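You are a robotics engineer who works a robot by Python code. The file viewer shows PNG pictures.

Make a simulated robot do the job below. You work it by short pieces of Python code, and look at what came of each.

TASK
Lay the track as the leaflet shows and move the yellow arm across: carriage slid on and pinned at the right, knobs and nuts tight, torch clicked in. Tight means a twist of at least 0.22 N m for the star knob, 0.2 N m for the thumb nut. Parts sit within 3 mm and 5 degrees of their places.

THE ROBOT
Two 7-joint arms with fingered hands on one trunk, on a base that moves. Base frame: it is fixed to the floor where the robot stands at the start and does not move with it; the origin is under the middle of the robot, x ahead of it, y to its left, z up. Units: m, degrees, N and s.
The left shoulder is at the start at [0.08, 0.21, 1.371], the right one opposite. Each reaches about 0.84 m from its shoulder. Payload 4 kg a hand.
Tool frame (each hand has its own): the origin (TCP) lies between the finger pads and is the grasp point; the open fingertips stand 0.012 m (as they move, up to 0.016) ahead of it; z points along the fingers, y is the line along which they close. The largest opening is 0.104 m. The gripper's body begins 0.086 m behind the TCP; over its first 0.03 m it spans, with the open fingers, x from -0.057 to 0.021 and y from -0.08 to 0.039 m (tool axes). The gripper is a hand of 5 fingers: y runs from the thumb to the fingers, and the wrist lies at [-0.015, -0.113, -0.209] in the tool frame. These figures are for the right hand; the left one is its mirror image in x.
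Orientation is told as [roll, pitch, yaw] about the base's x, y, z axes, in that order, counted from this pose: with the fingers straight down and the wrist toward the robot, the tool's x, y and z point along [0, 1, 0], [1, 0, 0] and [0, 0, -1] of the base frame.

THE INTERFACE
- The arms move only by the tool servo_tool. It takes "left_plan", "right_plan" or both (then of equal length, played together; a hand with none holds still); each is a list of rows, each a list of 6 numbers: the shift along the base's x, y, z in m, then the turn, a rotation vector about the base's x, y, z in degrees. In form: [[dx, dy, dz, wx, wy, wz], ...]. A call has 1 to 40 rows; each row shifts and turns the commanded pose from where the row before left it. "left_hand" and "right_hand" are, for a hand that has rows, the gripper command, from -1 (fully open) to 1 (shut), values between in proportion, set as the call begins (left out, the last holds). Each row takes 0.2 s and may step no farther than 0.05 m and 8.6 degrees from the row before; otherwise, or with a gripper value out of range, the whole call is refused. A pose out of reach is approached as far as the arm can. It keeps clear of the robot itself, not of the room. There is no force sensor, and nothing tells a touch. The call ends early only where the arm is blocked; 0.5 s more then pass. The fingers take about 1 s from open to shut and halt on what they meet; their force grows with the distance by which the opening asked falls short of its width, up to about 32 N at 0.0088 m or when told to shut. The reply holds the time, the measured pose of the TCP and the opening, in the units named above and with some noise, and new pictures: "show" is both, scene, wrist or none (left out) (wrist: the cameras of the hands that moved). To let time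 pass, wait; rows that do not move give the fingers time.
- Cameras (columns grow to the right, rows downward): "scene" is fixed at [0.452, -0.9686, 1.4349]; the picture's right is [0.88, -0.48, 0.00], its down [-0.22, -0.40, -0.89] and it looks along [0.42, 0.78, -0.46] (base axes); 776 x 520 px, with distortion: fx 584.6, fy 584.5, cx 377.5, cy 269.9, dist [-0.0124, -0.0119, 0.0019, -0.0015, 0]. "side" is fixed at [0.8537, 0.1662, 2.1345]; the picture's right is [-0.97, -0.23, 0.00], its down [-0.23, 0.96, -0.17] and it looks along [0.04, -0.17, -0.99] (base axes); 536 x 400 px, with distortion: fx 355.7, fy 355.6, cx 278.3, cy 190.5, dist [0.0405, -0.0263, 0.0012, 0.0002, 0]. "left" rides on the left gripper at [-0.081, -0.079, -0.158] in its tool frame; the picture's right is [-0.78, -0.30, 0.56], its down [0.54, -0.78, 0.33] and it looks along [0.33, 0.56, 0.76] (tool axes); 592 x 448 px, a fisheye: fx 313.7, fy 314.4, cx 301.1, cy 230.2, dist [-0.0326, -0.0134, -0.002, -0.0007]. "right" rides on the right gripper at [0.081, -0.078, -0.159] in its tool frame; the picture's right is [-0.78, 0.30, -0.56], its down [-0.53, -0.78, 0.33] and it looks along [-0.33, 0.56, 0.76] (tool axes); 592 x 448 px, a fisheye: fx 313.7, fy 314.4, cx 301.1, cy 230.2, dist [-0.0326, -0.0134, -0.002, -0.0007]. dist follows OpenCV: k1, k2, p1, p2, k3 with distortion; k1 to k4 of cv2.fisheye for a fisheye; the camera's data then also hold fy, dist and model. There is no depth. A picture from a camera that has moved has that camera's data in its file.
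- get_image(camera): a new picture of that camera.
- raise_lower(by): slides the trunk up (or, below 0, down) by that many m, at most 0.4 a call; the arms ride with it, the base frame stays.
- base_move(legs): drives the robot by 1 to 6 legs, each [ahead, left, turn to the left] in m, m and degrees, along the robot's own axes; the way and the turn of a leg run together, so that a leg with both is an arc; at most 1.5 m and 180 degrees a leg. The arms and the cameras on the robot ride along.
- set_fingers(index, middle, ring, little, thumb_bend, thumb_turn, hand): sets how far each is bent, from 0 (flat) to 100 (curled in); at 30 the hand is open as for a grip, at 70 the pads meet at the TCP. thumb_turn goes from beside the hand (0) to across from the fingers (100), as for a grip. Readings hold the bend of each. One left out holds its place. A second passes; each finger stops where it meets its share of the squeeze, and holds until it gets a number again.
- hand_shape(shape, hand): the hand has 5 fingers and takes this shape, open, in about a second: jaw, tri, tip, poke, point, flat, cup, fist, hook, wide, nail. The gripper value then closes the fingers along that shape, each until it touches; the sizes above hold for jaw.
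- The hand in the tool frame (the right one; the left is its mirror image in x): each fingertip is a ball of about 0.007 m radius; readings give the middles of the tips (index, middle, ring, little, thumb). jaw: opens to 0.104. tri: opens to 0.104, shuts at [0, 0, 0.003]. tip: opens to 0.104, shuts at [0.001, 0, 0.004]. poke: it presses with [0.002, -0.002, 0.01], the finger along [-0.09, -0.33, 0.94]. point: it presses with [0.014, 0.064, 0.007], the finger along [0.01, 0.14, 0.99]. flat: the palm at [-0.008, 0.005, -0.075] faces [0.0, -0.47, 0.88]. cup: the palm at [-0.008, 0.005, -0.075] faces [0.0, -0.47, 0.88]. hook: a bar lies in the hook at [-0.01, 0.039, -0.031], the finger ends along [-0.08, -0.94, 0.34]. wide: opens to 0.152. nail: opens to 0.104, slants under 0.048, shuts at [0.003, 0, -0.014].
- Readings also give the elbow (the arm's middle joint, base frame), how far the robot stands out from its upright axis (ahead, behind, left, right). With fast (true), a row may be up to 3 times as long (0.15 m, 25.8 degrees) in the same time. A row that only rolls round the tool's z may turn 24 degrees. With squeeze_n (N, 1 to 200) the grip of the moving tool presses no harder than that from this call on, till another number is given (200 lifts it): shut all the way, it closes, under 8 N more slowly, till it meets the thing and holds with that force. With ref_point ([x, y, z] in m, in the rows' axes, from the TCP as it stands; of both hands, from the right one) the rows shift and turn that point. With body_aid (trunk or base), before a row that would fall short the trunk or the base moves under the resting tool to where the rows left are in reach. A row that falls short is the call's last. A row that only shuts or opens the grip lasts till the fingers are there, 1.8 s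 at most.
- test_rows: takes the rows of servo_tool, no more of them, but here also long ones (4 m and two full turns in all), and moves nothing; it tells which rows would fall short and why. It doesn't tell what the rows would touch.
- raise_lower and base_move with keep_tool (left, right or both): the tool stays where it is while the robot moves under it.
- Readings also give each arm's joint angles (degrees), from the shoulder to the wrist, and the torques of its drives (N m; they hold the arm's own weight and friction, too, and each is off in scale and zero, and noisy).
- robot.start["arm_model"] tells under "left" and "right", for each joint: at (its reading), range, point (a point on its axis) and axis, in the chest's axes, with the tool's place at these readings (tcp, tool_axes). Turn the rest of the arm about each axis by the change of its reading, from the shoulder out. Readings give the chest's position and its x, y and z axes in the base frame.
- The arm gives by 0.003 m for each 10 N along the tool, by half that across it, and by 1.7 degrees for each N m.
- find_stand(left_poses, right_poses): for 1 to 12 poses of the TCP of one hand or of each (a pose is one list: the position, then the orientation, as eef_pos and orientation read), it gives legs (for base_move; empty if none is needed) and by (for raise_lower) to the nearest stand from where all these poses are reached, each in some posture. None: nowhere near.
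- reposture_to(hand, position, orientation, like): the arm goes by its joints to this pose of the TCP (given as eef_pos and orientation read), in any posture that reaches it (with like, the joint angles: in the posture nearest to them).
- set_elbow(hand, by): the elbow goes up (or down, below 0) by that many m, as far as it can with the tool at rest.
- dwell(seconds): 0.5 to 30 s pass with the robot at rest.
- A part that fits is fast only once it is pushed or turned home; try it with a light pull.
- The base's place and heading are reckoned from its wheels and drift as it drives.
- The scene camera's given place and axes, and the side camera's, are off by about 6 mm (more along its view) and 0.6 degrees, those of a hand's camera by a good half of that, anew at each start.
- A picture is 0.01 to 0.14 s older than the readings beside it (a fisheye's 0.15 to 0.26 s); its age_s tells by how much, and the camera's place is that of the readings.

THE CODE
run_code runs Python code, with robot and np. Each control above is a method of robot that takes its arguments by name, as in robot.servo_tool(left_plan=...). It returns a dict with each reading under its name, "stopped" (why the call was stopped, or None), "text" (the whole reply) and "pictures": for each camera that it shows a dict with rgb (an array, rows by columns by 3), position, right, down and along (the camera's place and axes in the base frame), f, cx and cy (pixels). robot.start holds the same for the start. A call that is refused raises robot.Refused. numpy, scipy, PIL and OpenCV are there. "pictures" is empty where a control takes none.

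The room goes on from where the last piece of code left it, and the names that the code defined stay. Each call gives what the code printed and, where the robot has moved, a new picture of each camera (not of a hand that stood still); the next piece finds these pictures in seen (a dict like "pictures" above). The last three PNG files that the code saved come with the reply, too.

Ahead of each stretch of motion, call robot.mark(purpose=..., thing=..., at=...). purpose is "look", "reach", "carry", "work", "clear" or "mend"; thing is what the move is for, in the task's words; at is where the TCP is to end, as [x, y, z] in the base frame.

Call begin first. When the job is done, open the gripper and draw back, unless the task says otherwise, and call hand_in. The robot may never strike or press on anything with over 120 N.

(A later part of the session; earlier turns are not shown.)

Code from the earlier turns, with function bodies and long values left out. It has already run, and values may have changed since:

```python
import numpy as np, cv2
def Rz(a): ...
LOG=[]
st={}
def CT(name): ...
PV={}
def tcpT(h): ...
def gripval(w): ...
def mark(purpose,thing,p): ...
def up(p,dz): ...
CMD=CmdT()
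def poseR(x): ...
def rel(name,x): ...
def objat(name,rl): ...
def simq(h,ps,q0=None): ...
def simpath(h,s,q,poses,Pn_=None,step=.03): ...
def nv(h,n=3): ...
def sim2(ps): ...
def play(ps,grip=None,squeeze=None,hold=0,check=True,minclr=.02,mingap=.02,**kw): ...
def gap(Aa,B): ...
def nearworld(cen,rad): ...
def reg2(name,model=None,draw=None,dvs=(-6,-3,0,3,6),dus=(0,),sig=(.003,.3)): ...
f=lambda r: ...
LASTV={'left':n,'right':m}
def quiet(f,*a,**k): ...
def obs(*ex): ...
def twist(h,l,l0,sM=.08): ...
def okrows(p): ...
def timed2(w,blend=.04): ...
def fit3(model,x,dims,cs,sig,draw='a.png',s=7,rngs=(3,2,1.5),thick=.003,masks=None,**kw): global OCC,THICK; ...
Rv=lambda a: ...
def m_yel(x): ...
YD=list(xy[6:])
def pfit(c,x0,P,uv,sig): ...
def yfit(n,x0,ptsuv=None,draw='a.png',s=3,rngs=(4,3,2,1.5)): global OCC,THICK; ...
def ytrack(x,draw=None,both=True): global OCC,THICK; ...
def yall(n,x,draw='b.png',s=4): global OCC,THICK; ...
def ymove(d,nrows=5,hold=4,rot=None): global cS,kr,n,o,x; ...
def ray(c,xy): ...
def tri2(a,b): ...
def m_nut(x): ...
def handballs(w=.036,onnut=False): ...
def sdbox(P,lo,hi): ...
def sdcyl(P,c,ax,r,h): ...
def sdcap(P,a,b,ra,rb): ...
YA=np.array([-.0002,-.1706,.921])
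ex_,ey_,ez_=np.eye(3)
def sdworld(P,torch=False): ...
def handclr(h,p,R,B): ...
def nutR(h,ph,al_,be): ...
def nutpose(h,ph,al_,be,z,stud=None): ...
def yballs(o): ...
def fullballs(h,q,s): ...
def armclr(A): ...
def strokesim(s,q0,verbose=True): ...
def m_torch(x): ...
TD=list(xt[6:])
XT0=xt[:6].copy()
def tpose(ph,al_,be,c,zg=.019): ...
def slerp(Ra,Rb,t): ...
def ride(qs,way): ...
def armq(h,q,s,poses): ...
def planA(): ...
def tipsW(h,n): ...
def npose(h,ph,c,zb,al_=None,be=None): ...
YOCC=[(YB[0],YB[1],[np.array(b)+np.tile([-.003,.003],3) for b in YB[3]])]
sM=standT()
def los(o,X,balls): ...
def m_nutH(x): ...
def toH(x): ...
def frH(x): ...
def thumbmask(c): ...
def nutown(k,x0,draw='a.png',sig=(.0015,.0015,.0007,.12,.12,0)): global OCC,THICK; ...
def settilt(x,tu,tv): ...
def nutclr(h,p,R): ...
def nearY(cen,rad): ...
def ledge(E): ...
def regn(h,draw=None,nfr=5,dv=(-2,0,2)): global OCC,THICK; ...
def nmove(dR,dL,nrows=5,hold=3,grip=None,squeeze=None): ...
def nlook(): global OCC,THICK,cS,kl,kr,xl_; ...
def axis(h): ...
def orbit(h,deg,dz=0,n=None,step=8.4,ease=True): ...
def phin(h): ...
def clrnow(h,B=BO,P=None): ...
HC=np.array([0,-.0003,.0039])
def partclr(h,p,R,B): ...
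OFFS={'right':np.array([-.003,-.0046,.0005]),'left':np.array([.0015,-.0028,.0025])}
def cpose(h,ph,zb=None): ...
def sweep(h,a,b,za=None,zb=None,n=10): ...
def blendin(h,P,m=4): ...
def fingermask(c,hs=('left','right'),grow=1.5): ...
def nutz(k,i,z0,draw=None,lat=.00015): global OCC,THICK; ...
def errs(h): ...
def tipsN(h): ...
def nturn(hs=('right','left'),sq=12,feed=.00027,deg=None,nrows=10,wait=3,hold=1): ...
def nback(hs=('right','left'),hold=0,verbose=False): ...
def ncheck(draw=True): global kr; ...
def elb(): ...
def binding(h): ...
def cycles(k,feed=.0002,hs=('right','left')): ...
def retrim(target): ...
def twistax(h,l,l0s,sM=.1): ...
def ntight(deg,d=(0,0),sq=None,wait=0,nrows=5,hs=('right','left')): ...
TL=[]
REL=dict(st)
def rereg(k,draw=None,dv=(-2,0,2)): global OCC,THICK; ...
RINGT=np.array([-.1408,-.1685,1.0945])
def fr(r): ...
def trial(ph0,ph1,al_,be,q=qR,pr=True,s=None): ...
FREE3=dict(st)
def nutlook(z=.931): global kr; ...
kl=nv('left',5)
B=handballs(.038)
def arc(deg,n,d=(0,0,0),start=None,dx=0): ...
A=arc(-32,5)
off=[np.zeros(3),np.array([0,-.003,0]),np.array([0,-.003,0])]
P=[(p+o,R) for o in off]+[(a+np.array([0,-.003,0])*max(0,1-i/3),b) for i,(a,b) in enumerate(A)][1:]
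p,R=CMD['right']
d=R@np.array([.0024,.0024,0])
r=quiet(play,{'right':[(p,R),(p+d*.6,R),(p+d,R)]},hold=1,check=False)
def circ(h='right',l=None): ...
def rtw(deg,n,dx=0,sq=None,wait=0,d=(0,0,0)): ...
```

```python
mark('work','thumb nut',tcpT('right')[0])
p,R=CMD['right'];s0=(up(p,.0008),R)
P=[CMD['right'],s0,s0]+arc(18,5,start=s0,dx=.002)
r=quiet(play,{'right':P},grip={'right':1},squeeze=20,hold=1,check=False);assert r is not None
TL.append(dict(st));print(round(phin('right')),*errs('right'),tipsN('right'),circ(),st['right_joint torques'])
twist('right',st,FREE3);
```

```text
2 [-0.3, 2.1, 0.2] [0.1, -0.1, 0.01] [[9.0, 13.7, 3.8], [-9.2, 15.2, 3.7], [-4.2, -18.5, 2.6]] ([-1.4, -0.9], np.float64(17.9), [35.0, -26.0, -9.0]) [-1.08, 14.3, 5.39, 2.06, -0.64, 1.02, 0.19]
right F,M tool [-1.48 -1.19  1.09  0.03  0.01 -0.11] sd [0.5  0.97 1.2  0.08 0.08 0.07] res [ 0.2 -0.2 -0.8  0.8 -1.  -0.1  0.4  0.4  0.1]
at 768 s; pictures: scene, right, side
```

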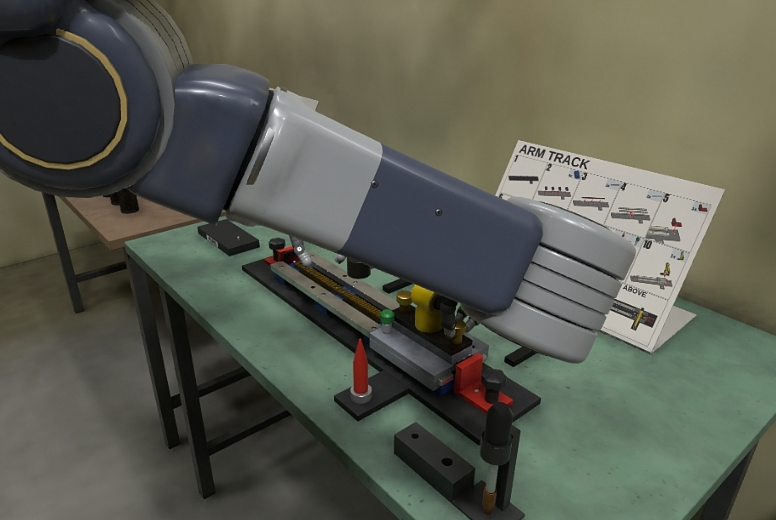

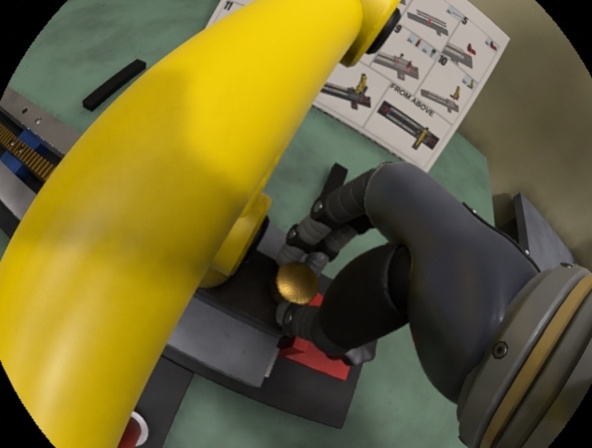

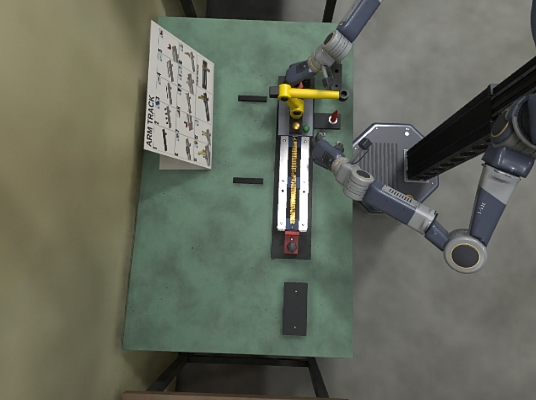

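```python
rtw(12,4,dx=0)
twist('right',st,FREE3);twist('right',st,REL);
```

```text
-10 [-0.1, 1.9, 0.1] [-0.13, -0.18, 0.41] [[7.6, 11.9, 4.1], [-8.4, 14.8, 4.3], [-2.7, -19.5, 3.7]] ([-3.2, -2.0], np.float64(17.6), [38.0, -17.0, 2.0]) [0.11, 13.91, 4.74, 2.04, -0.84, 0.2, 0.29]
right F,M tool [ 0.97  0.74  3.04  0.1   0.02 -0.33] sd [0.56 0.85 1.16 0.08 0.08 0.07] res [ 0.1 -1.6 -2.1  2.1 -2.8 -0.6  0.9  1.3  0.2]
right F,M tool [-0.36 -2.83 -0.62 -0.05  0.   -0.33] sd [0.56 0.85 1.16 0.08 0.08 0.07] res [-1.   3.  -0.1 -1.2  1.7  0.3 -0.3 -0.6  0. ]
at 770 s; pictures: scene, right, side
```

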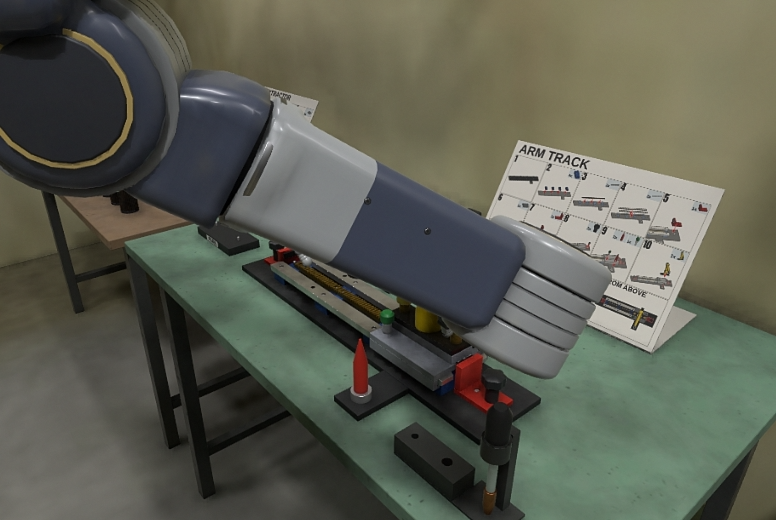

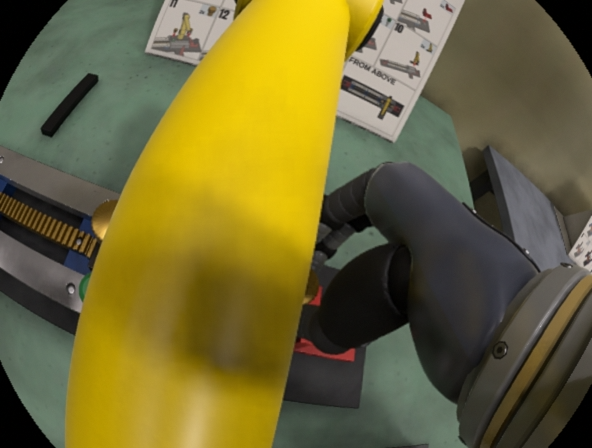

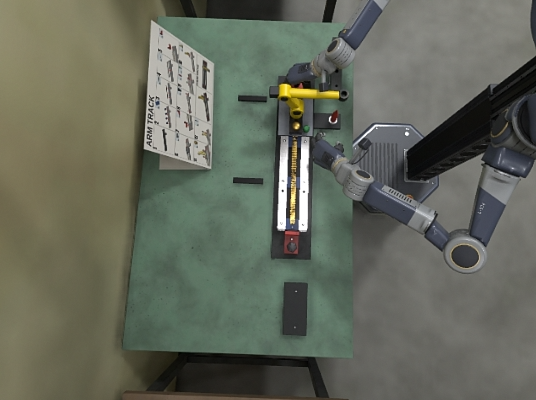

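```python
rtw(8,3,d=(-.0006,-.0022,0))
twist('right',st,FREE3);twist('right',st,REL);
def yellook(h='left',draw='c.png'):
    global kl
    kl=nv(h,5);PV[kl]=PV[LASTV[h]].copy();LASTV[h]=kl;rereg(kl,dv=(0,))
    return fit3(m_yel,np.r_[0,-.169,.921,0,0,0],YD,[CT(kl)],[.003,.003,.0005,.003,.003,.02],draw=draw,s=3,rngs=(5,3,2,1.5),masks=[fingermask(CT(kl),grow=2)])
xy=yellook()
```

```text
-18 [-0.2, 2.3, -1.3] [0.06, -0.13, 0.61] [[7.6, 11.9, 4.1], [-9.4, 15.0, 4.0], [-2.1, -19.6, 3.1]] ([-3.7, -1.9], np.float64(17.8), [39.0, -19.0, 5.0]) [0.7, 14.72, 5.67, 1.39, -1.46, -0.38, 0.4]
right F,M tool [ 2.13 -0.89  5.84  0.15  0.04 -0.47] sd [0.59 0.77 1.13 0.08 0.08 0.06] res [-1.6 -3.3 -1.9  2.  -3.7 -1.6  0.9  1.9  0.5]
right F,M tool [ 0.48 -4.21  1.8  -0.    0.06 -0.49] sd [0.59 0.77 1.13 0.08 0.08 0.06] res [-2.7  1.5  0.4 -1.1  0.5 -1.  -0.2 -0.1  0.7]
n 268 of 295 mad 0.1 inl 0.94
L282 [-107.8  -34.3 1034.3] cmd [-2.2 -0.7 -4.3] [ 0.22  0.09 -0.52] cam [-0.5 -1.2  2.7] [ 0.16 -0.1   0.18] read [-0.3 -1.1  1.7] [ 0.15 -0.09  0.09]
n 225 of 258 mad 0.22 inl 0.79
pos [  -0.3  -168.9   920.58] rpy [-0.12  0.07 -0.47] dims [] sd [0.16 0.24 0.25] [0.09 0.04 0.11]
at 771 s; pictures: scene, right, side, c.png
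```

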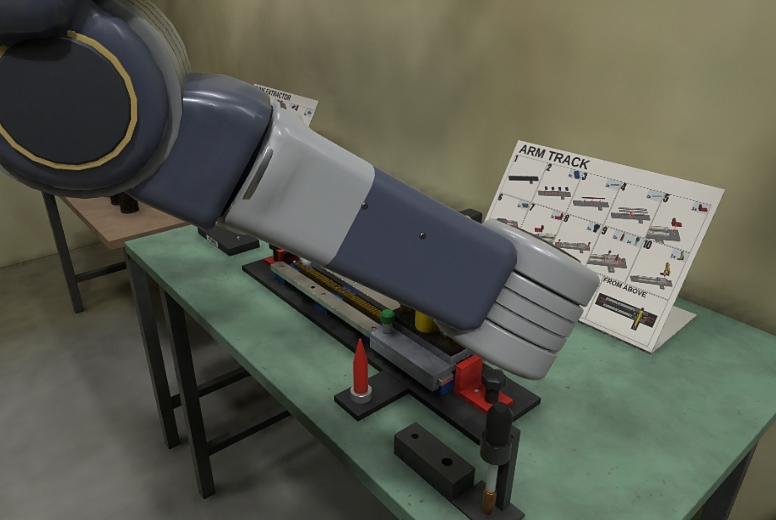

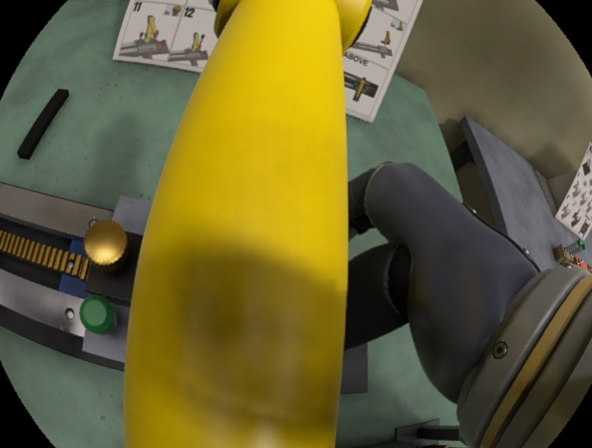

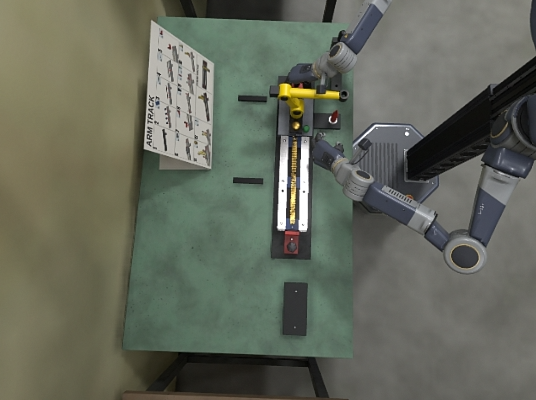

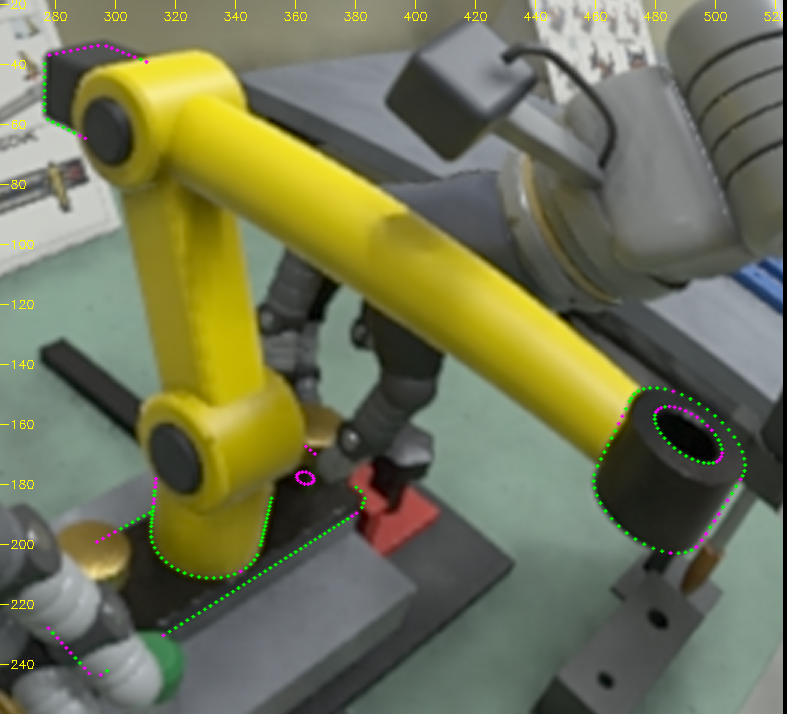

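```python
LOADR=dict(st)
p,R=CMD['right'];d=np.array([0,-.0022,0])
r=quiet(play,{'right':[(p,R),(p+d*.5,R),(p+d,R)]},hold=1,check=False);assert r is not None
print(*errs('right'),tipsN('right'),circ(),st['right_joint torques']);twist('right',st,REL)
xy=yellook()
```

```text
[0.0, 4.3, -0.5] [0.16, -0.16, 0.51] [[7.6, 11.9, 4.1], [-9.0, 14.0, 3.7], [-1.8, -19.6, 3.0]] ([-2.6, -2.2], np.float64(17.4), [36.0, -22.0, 3.0]) [2.39, 15.14, 5.37, 1.12, -1.53, -0.65, 0.28]
right F,M tool [ 2.61 -4.13  2.91 -0.03  0.01 -0.38] sd [0.59 0.77 1.13 0.08 0.08 0.06] res [-0.6  1.6 -0.1 -0.6  0.8  0.1 -0.1 -0.3  0.1]
n 266 of 294 mad 0.09 inl 0.95
L283 [-107.3  -34.  1033.8] cmd [-2.7 -1.  -3.8] [ 0.32 -0.03 -0.5 ] cam [-1.  -1.3  3.1] [ 0.25 -0.22  0.21] read [-0.9 -1.2  2.1] [ 0.25 -0.22  0.11]
n 222 of 259 mad 0.2 inl 0.77
pos [   0.07 -169.1   920.41] rpy [-0.22  0.18 -0.89] dims [] sd [0.16 0.25 0.25] [0.09 0.04 0.11]
at 772 s; pictures: scene, side, c.png
```

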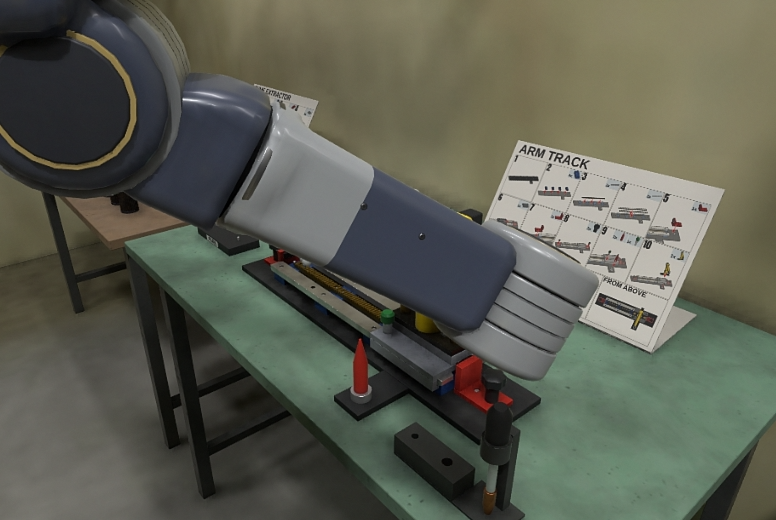

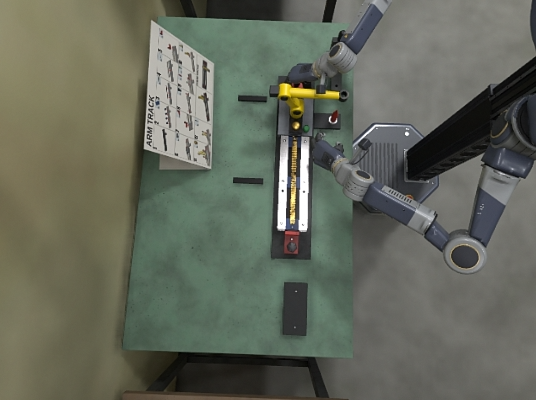

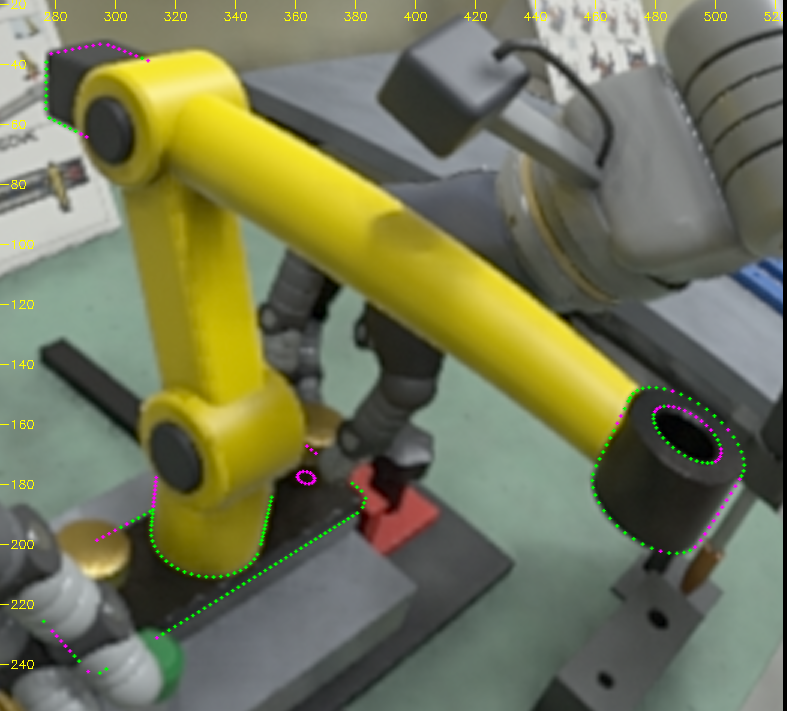

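```python
YA[:]=[0,-.169,.921]
OFFR=np.array([-.0035,-.0027,.0036])
p,R=CMD['right'];PH0=-15
g=tpose(PH0,0,0,XT0[:3],zg=.020);pre=(up(g[0],.045)-OFFR,g[1])
p1=p+[0,.002,0]
W=[(p1,R),(p1+[0,-.006,.035],R,.09),(p1+[-.02,-.07,.10],slerp(R,pre[1],.3),.2),(up(pre[0],.02),pre[1],.2),(pre[0],pre[1],.08)]
P=[(p,R),(p+[0,.001,0],R)]+timed2(W,.03)
assert okrows(P)
B=handballs(.046)
print([(round(c[0]*1000),c[1],c[2]) for c in (handclr('right',p_+OFFR,R_,B) for p_,R_ in P)])
def tclr(p_,R_,B):
    X=p_+B[:,:3]@R_.T;d=sdcyl(X,XT0[:3]+[0,0,-.04],ez_,.016,.085)-B[:,3];return round(d.min()*1000)
print([tclr(p_+OFFR,R_,B) for p_,R_ in P])
sim2({'right':P})
q=simq('right',P)[-1][0]
for ph1 in(10,25,35):
    e=tpose(ph1,0,0,RINGT,zg=.02)
    a=simpath('right',sM,q,[(pre[0],pre[1]),g],obs('torch','yellow'),step=.02)
    b=simpath('right',sM,a[0],[g,(up(g[0],.14),g[1]),(up(e[0],.135),e[1])],obs('torch','yellow'),step=.02)
    c=simpath('right',sM,b[0],[(up(e[0],.135),e[1]),e],obs('torch','yellow'),step=.02)
    print(ph1,*[(np.round(r[0]).astype(int).tolist(),f(r[1])) for r in(a,b,c)],[round(gap(fullballs('right',r[0],sM)[0],fullballs('left',st['left_joint angles'],sM)[0]),3) for r in(b,c)])
```

```text
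[(16, 'foot', 'middle'), (15, 'foot', 'middle'), (15, 'foot', 'middle'), (23, 'hub', 'thumb'), (27, 'hub', 'thumb'), (53, 'hub', 'thumb'), (82, 'fore', 'thumb'), (109, 'fore', 'thumb'), (134, 'ring', 'camera'), (142, 'ring', 'camera'), (156, 'ring', 'camera'), (174, 'ring', 'camera'), (178, 'ring', 'camera'), (172, 'ring', 'camera')]
[156, 156, 157, 159, 162, 160, 149, 131, 103, 70, 44, 35, 27, 18]
 sim: min clr 0.009 at row 0 elbow [-0.26 -0.5   1.23] | min margin 26 at 11 [  74.   74. -114.  121.   27.  -68.   79.] | max err 0.0001 | end [  74.   73. -116.  120.   25.  -67.   80.] [-0.42 -0.66  1.3 ]
 rows 13 arm gap 0.103 at 1 (np.int64(7), np.int64(5)) end 0.27
10 ([74, 68, -121, 115, 17, -63, 81], (235, 338, 25, 3, 0.0)) ([20, 99, -78, 111, 66, -92, 79], (248, 307, 19, 4, 0.0)) ([20, 85, -99, 112, 44, -80, 88], (188, 313, 24, 6, 0.0)) [np.float64(0.174), np.float64(0.11)]
25 ([74, 68, -121, 115, 17, -63, 81], (235, 338, 25, 3, 0.0)) ([27, 99, -77, 112, 70, -81, 62], (248, 314, 19, 4, 0.0)) ([27, 84, -99, 113, 46, -69, 70], (188, 326, 27, 2, 0.0)) [np.float64(0.167), np.float64(0.107)]
35 ([74, 68, -121, 115, 17, -63, 81], (235, 338, 25, 3, 0.0)) ([30, 98, -77, 111, 74, -74, 50], (248, 319, 19, 4, 0.0)) ([30, 83, -98, 112, 50, -62, 57], (188, 330, 28, 2, 0.0)) [np.float64(0.162), np.float64(0.105)]
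at 772 s; pictures: none, as the robot has not moved
```

```python
mark('reach','torch',pre[0]+OFFR)
r=quiet(play,{'right':P},grip={'right':gripval(.046)},squeeze=200,hold=2,check=False);assert r is not None
print(st['t'],st['right_joint angles'],st['right_joint torques'],tipsN('right'),(tcpT('right')[0]*1000).round(1))
xy=yellook()
kr=nv('right',5);PV[kr]=np.r_[PV[LASTV['right']][:3],0,0,0];LASTV['right']=kr
OCC=[];THICK=.008;reg2(kr,nearworld((-.1,-.3),.3),draw='b.png',dvs=(-3,0,3),dus=(-3,0,3))
TSH=False;xt=fit3(m_torch,XT0,TD,[CT(kr)],[.003,.003,.0008,.004,.004,0],draw='a.png',s=7,rngs=(6,4,2.5,1.5),masks=[fingermask(CT(kr),grow=2)])
print('rel',rel(kr,xt)[0]*1000)
```

```text
775.6 [75.4, 73.5, -115.9, 121.2, 24.5, -66.9, 79.8] [-0.98, 9.55, 3.92, 1.73, -0.92, 0.09, 0.08] [[7.7, 29.6, 4.3], [-8.9, 29.7, 4.2], [0.3, -31.3, 2.3]] [-150.8 -432.3 1043.4]
n 265 of 294 mad 0.1 inl 0.94
L284 [-107.1  -35.2 1034.2] cmd [-2.9  0.2 -4.2] [ 0.22 -0.11 -0.49] cam [-0.1 -1.8  2. ] [ 0.24 -0.31  0.1 ] read [-1.5 -0.6  2.4] [ 0.25 -0.34  0.12]
n 230 of 263 mad 0.21 inl 0.86
pos [   0.23 -169.21  920.32] rpy [-0.15  0.28 -0.78] dims [] sd [0.16 0.24 0.25] [0.08 0.04 0.11]
n 319 of 358 mad 0.15 inl 0.92
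R285 [-150.4 -431.4 1042.6] cmd [ 3.9  3.7 -2.9] [-0.35  0.42  0.32] cam [ 1.1 -1.2  2.3] [-0.14  0.33 -0.  ] read [-0.4 -0.8  0.8] [-0.16  0.37  0.03]
n 150 of 151 mad 0.27 inl 0.77
pos [-151.06 -430.58  973.93] rpy [ 0.34 -0.14  0.  ] dims [] sd [0.16 0.26 0.58] [0.11 0.08 0.  ]
rel [ 0.1104 -1.2153 68.6175]
at 776 s; pictures: scene, right, side, c.png, b.png, a.png
```

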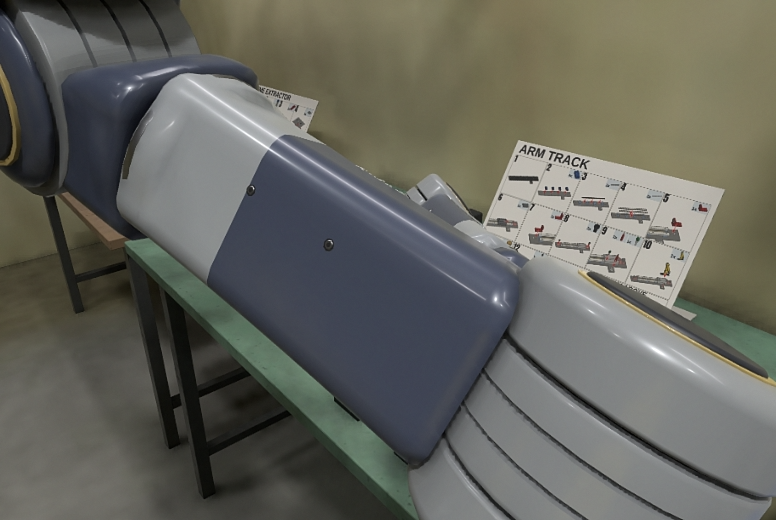

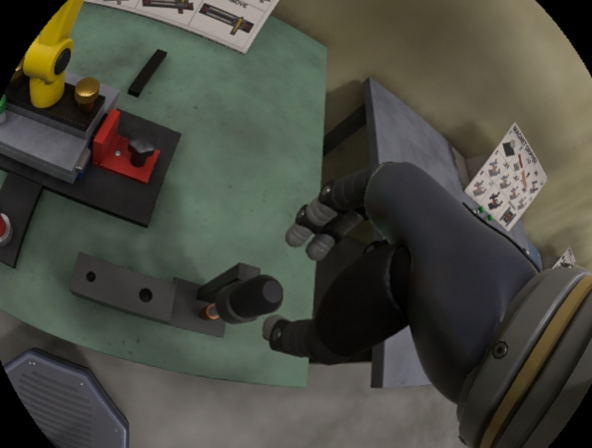

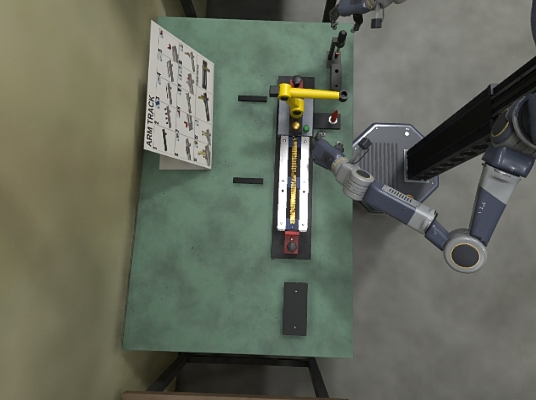

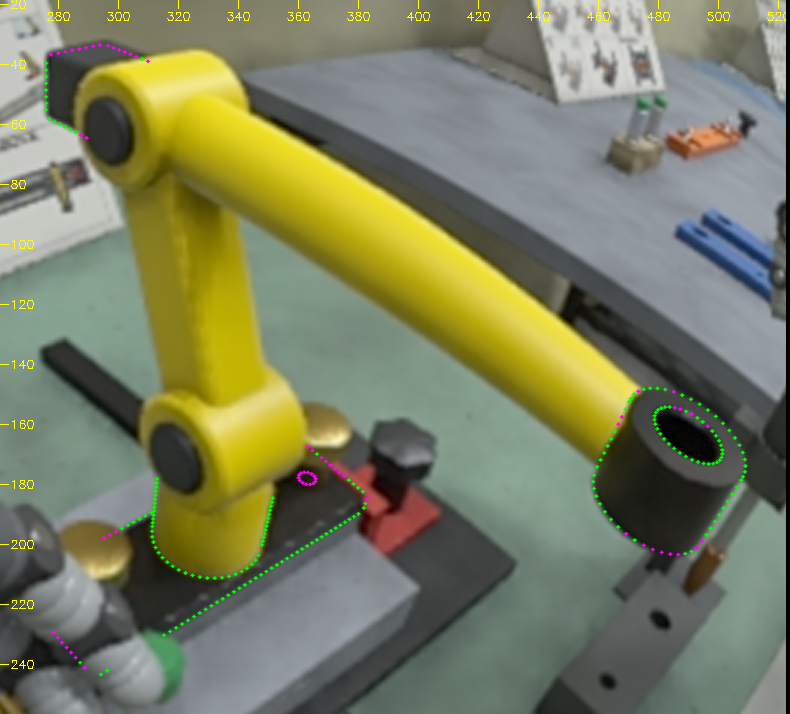

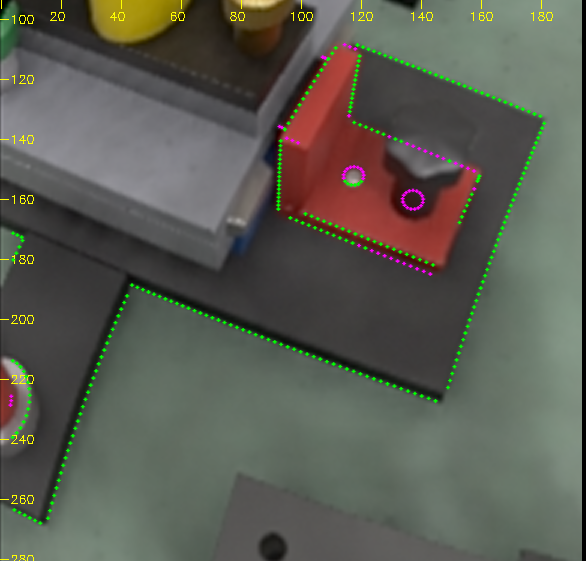

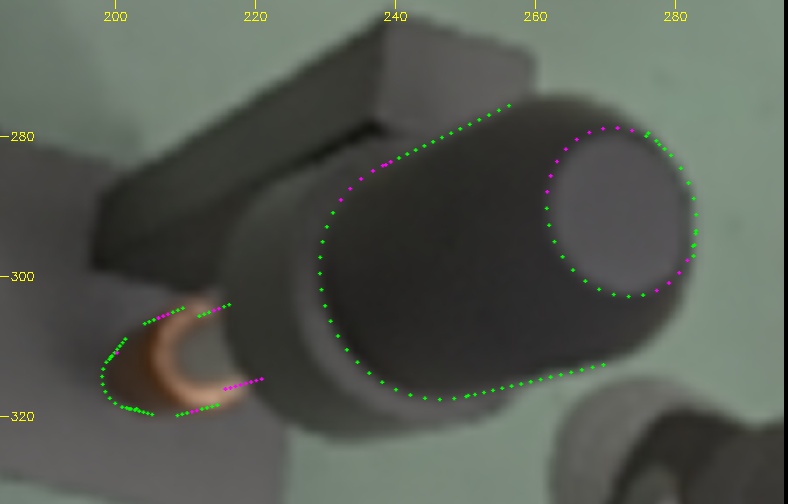

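```python
p,R=CMD['right'];pg=p+R@np.array([0,-.0005,.0444])
P=timed2([(p,R),(pg,R,.07)],.02)
mark('reach','torch',pg+OFFR)
r=quiet(play,{'right':P},hold=2,check=False);assert r is not None
TFREE=dict(st)
kr=nv('right',5);PV[kr]=np.r_[PV[LASTV['right']][:3],0,0,0];LASTV['right']=kr
OCC=[];THICK=.008;reg2(kr,nearworld((-.1,-.3),.3),dvs=(-2,0,2),dus=(-2,0,2))
xt=fit3(m_torch,xt,TD,[CT(kr)],[.003,.003,.0005,.004,.004,0],draw='a.png',s=7,rngs=(4,2.5,1.5),masks=[fingermask(CT(kr),grow=2)])
print('rel',rel(kr,xt)[0]*1000,st['right_joint torques'])
```

```text
n 336 of 370 mad 0.15 inl 0.92
R286 [-150.7 -431.1  998.1] cmd [ 3.7  3.5 -2.8] [-0.27  0.6   0.32] cam [ 1.8 -0.4  2. ] [-0.37  0.16 -0.08] read [-0.3 -1.7  1.1] [-0.37  0.21  0.03]
n 138 of 154 mad 0.26 inl 0.72
pos [-151.32 -430.32  973.59] rpy [ 0.35 -0.3   0.  ] dims [] sd [0.13 0.23 0.39] [0.11 0.08 0.  ]
rel [ 0.3998 -1.0466 24.5047] [-0.77, 9.25, 3.69, 2.98, -0.94, 0.04, 0.07]
at 777 s; pictures: scene, right, side, a.png
```

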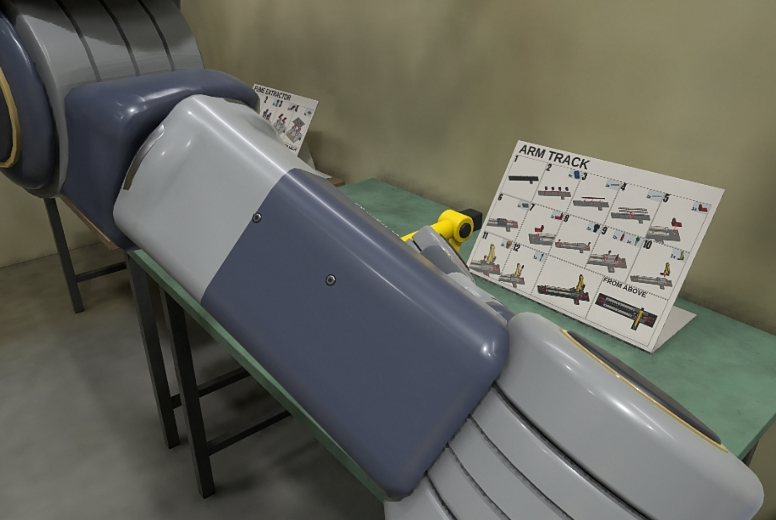

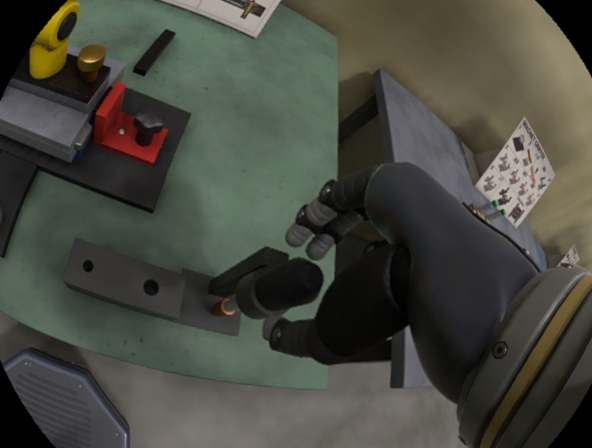

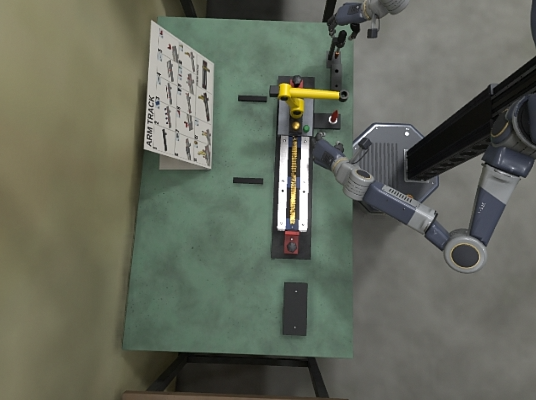

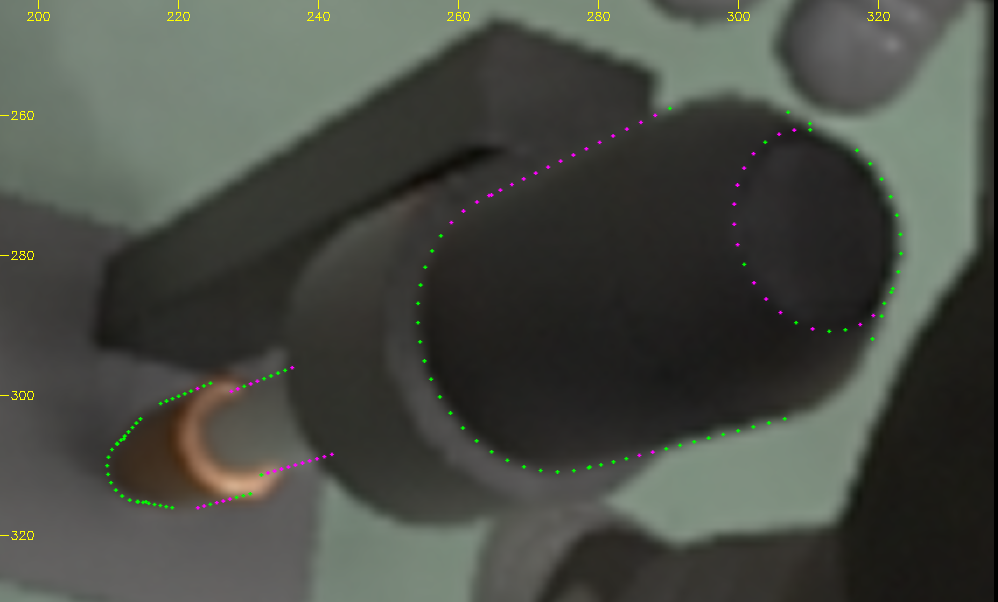

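```python
TREL0=rel(kr,xt);XTH=xt.copy()
p,R=CMD['right'];mark('carry','torch',up(p,.042)+OFFR)
P=[(p,R)]*4+timed2([(p,R),(up(p,.042),R,.06)],.02)
r=quiet(play,{'right':P},grip={'right':1},squeeze=14,hold=2,check=False);assert r is not None
print(st['t'],tipsN('right'),circ(),st['right_width'],st['right_joint torques'])
def torchlook(rl,draw='a.png',cen=(-.1,-.3),rad=.35,sig=(.002,.002,.001,.03,.03,0),rngs=(6,4,2.5,1.5),mk=None):
    global kr,OCC,THICK
    kr=nv('right',5);PV[kr]=np.r_[PV[LASTV['right']][:3],0,0,0];LASTV['right']=kr
    x0=objat(kr,rl);mo=m_torch(np.r_[x0,TD]);OCC=list(YOCC)+[(mo[0],mo[1],[np.array([-.016,.016,-.016,.016,-.12,.046])])];THICK=.008
    reg2(kr,nearworld(cen,rad),dvs=(-2,0,2),dus=(-2,0,2),draw='b.png',sig=(.002,.25))
    c=CT(kr);m=fingermask(c,grow=1)
    if mk is not None: m=m|mk(c)
    x=fit3(m_torch,objat(kr,rl),TD,[c],list(sig),draw=draw,s=7,rngs=rngs,masks=[m])
    r_=rel(kr,x);tip=x[:3]-poseR(x)[:,2]*TD[8]
    print(' rel',(r_[0]*1000).round(1),'tip',(tip*1000).round(1));return x,r_
TSH=True
xt,TREL=torchlook(TREL0)
```

```text
779.8 [[9.3, 14.6, 4.0], [-9.1, 15.2, 4.5], [0.3, -20.1, 2.7]] ([-0.4, -1.4], np.float64(18.7), [31.0, -28.0, 2.0]) 0.0182 [-0.46, 9.55, 3.95, 2.03, -1.01, 0.24, 0.04]
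n 318 of 353 mad 0.12 inl 0.92
R287 [-150.6 -430.7 1040.2] cmd [ 3.6  3.2 -2.9] [-0.09  0.67  0.2 ] cam [2.2 0.1 2.2] [-0.12  0.16  0.  ] read [ 1.1 -0.7  0.7] [-0.19  0.28 -0.09]
n 118 of 159 mad 0.23 inl 0.73
pos [-150.4  -430.47 1015.69] rpy [ 0.2  -0.37  0.12] dims [] sd [0.2  0.31 0.6 ] [0.13 0.1  0.  ]
 rel [ 0.2 -0.2 24.5] tip [-149.6 -430.   897.5]
at 780 s; pictures: scene, right, side, b.png, a.png
```

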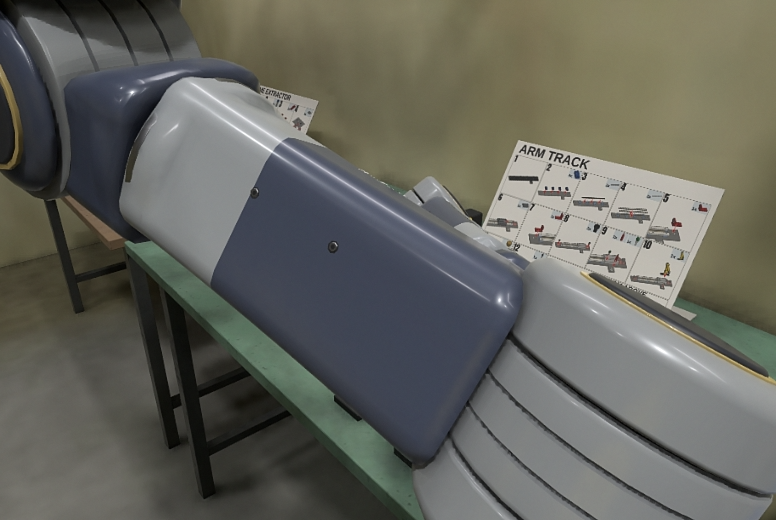

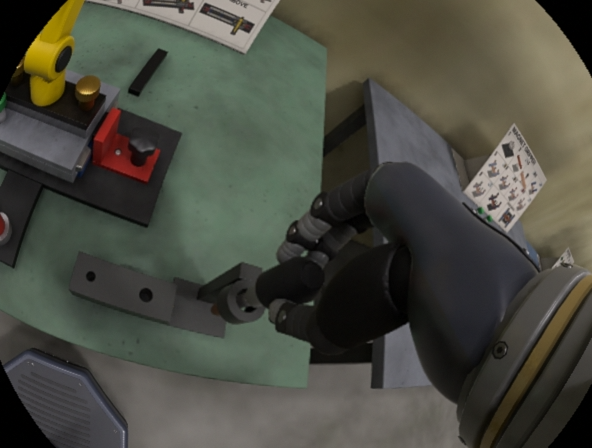

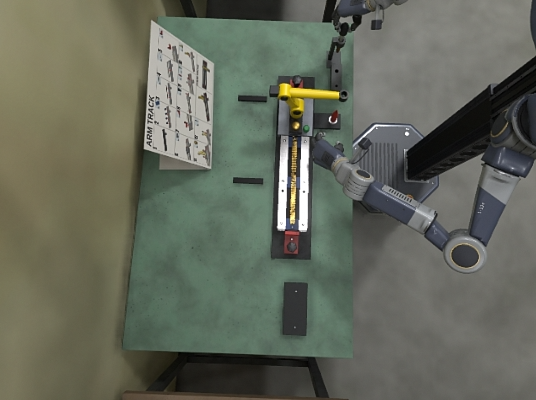

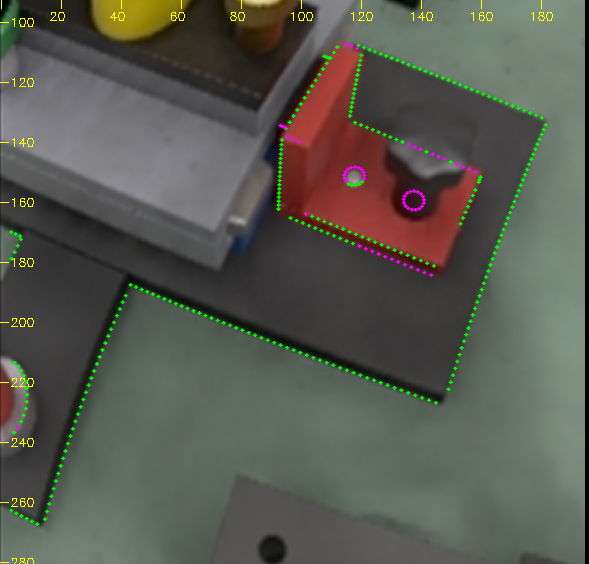

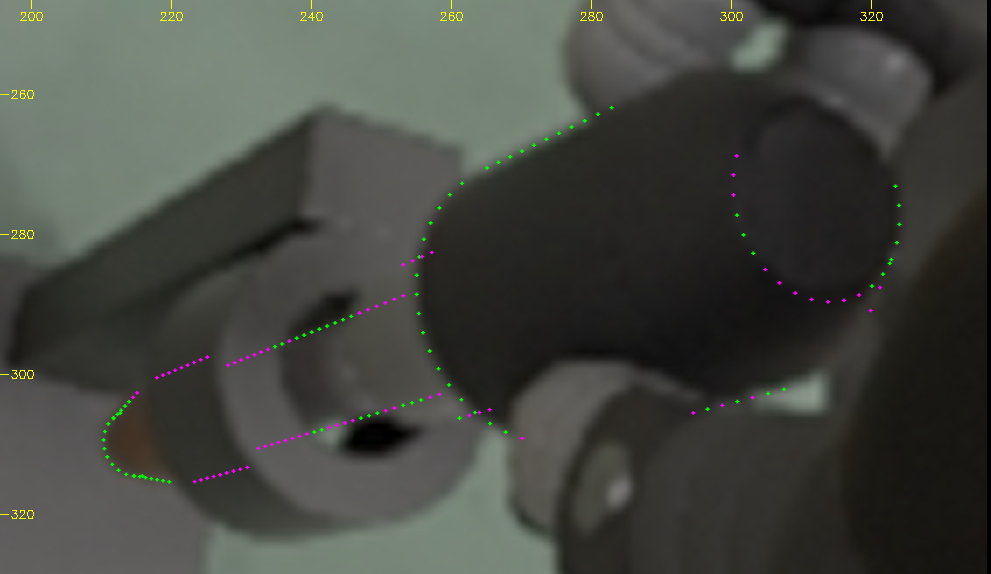

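```python
TD[10]=.0056
p,R=CMD['right'];P=timed2([(p,R),(p+[-.0008,-.0002,.008],R,.04),(p+[-.0008,-.0002,.036],R,.05)],.005)
r=quiet(play,{'right':P},hold=1,check=False);assert r is not None
print(st['t'],tipsN('right'),circ(),st['right_width'],st['right_joint torques'])
xt,TREL=torchlook(TREL)
```

```text
781.5 [[9.3, 14.6, 4.0], [-9.1, 15.2, 4.5], [1.2, -19.3, 3.4]] ([-0.4, -1.0], np.float64(18.4), [32.0, -28.0, 5.0]) 0.0186 [-0.12, 10.6, 4.28, 2.1, -0.92, 0.31, 0.0]
n 309 of 380 mad 0.13 inl 0.92
R288 [-150.9 -430.9 1076.7] cmd [ 3.1  3.1 -3.4] [0.08 0.59 0.28] cam [ 0.7 -1.6  1. ] [-0.04  0.25  0.01] read [ 0.6 -1.1 -0.5] [ 0.02  0.4  -0.01]
n 118 of 155 mad 0.25 inl 0.74
pos [-150.9  -430.24 1052.8 ] rpy [-0.45 -0.52  0.04] dims [] sd [0.21 0.32 0.66] [0.22 0.15 0.  ]
 rel [ 0.6 -0.4 23.8] tip [-149.8 -431.2  934.6]
at 781 s; pictures: scene, right, side, b.png, a.png
```

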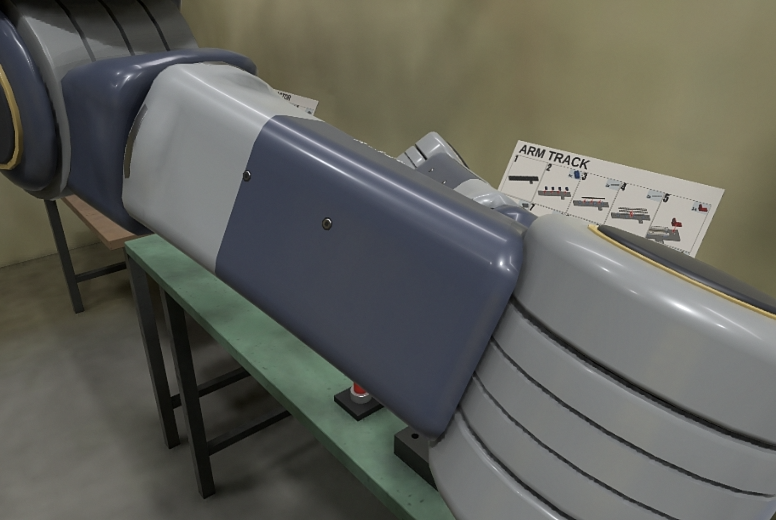

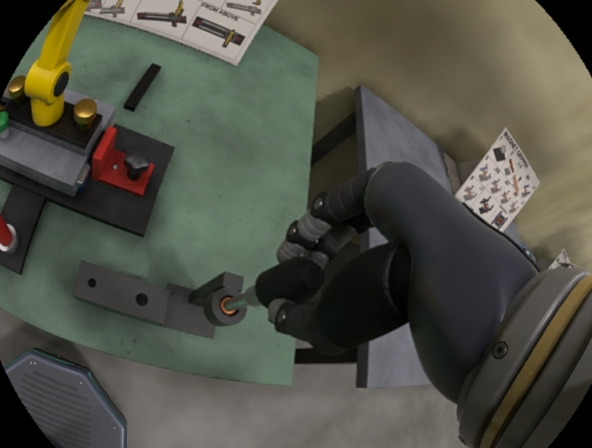

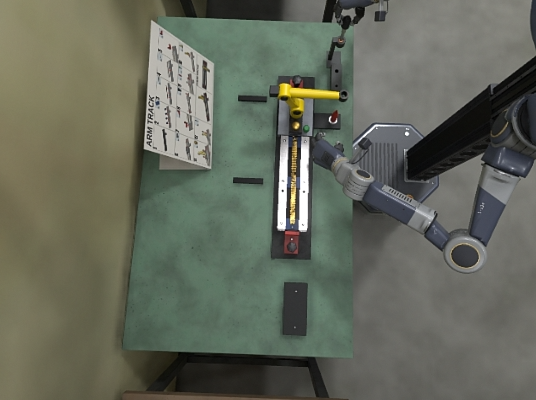

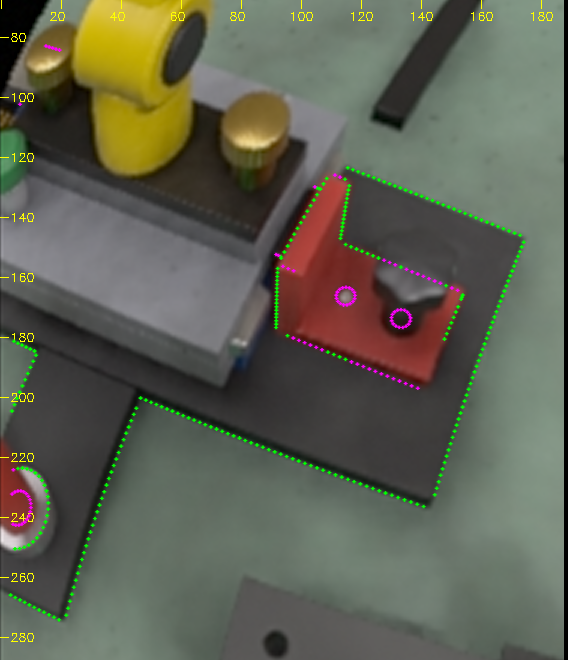

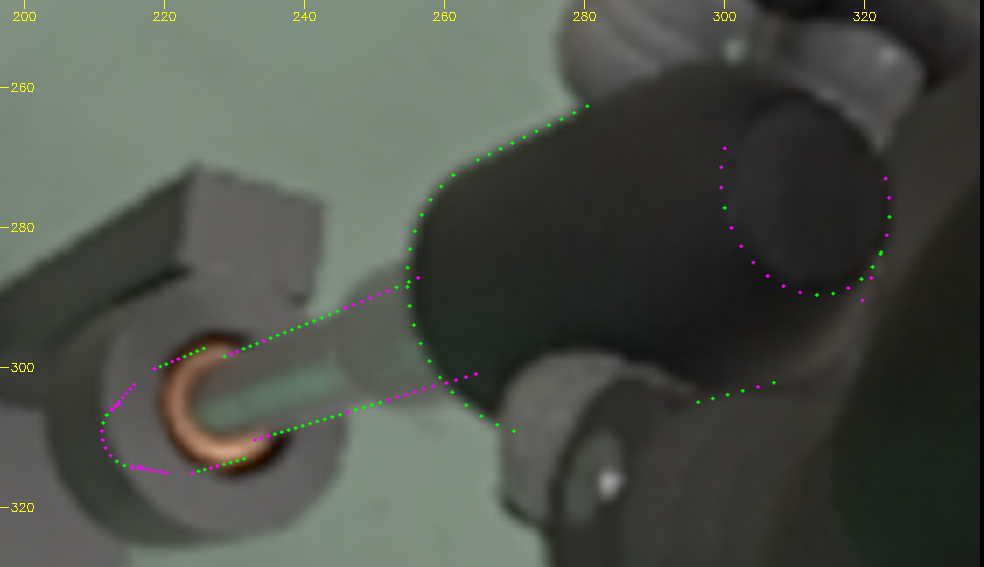

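```python
TD[10]=.0083
p,R=CMD['right'];RE=Rz(np.radians(40))@R
pe=np.array([-.1400,-.1675,1.0945+.013+.1182+.0243])-OFFR
W=[(p,R),(up(p,.062),R,.10),(up(p,.10)+[0,.01,0],R,.2),(np.array([-.137,-.30,pe[2]+.008]),slerp(R,RE,.55),.22),(up(pe,.008),RE,.18),(pe,RE,.05)]
P=timed2(W,.035)
print([np.round((a+OFFR-[0,0,.1425])*1000).astype(int).tolist() for a,b in P])
sim2({'right':P})
mark('carry','torch',pe+OFFR)
r=quiet(play,{'right':P},hold=3,check=False);assert r is not None
print(st['t'],tipsN('right'),circ(),st['right_width'],st['right_joint angles'],st['right_joint torques'])
xt,TREL=torchlook(TREL,cen=(-.05,-.15),rad=.4)
```

```text
[[-151, -430, 934], [-151, -430, 948], [-151, -430, 967], [-151, -430, 987], [-151, -425, 1017], [-149, -400, 1048], [-146, -366, 1072], [-143, -332, 1095], [-141, -296, 1112], [-140, -261, 1116], [-140, -227, 1116], [-140, -193, 1116], [-140, -169, 1115], [-140, -168, 1108]]
 sim: min clr 0.098 at row 0 elbow [-0.42 -0.67  1.33] | min margin 19 at 4 [ 67.  91. -86. 128.  58. -81.  74.] | max err 0.0001 | end [ 26.  99. -79. 111.  70. -79.  63.] [-0.23 -0.53  1.43]
 rows 13 arm gap 0.144 at 12 (np.int64(5), np.int64(7)) end 0.144
785.5 [[9.3, 14.6, 4.0], [-8.0, 15.0, 4.3], [1.2, -19.3, 3.4]] ([0.3, -1.2], np.float64(18.2), [30.0, -27.0, 3.0]) 0.0186 [27.3, 101.0, -79.1, 113.4, 70.9, -78.6, 64.8] [-0.42, 11.87, 4.93, -2.19, -0.96, 0.42, 0.05]
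n 557 of 928 mad 0.17 inl 0.85
R289 [-140.  -167.1 1250.4] cmd [ 3.5  2.3 -4. ] [0.03 0.54 0.03] cam [0.7 0.5 0.9] [ 0.12  0.2  -0.18] read [ 0.  -0.4  0.7] [ 0.06  0.23 -0.17]
n 147 of 155 mad 0.25 inl 0.8
pos [-139.95 -167.08 1225.52] rpy [ 0.2   0.34 40.29] dims [] sd [0.34 0.13 0.57] [0.15 0.1  0.  ]
 rel [ 0.1 -0.2 24.9] tip [-140.8 -167.2 1107.3]
at 786 s; pictures: scene, right, side, b.png, a.png
```

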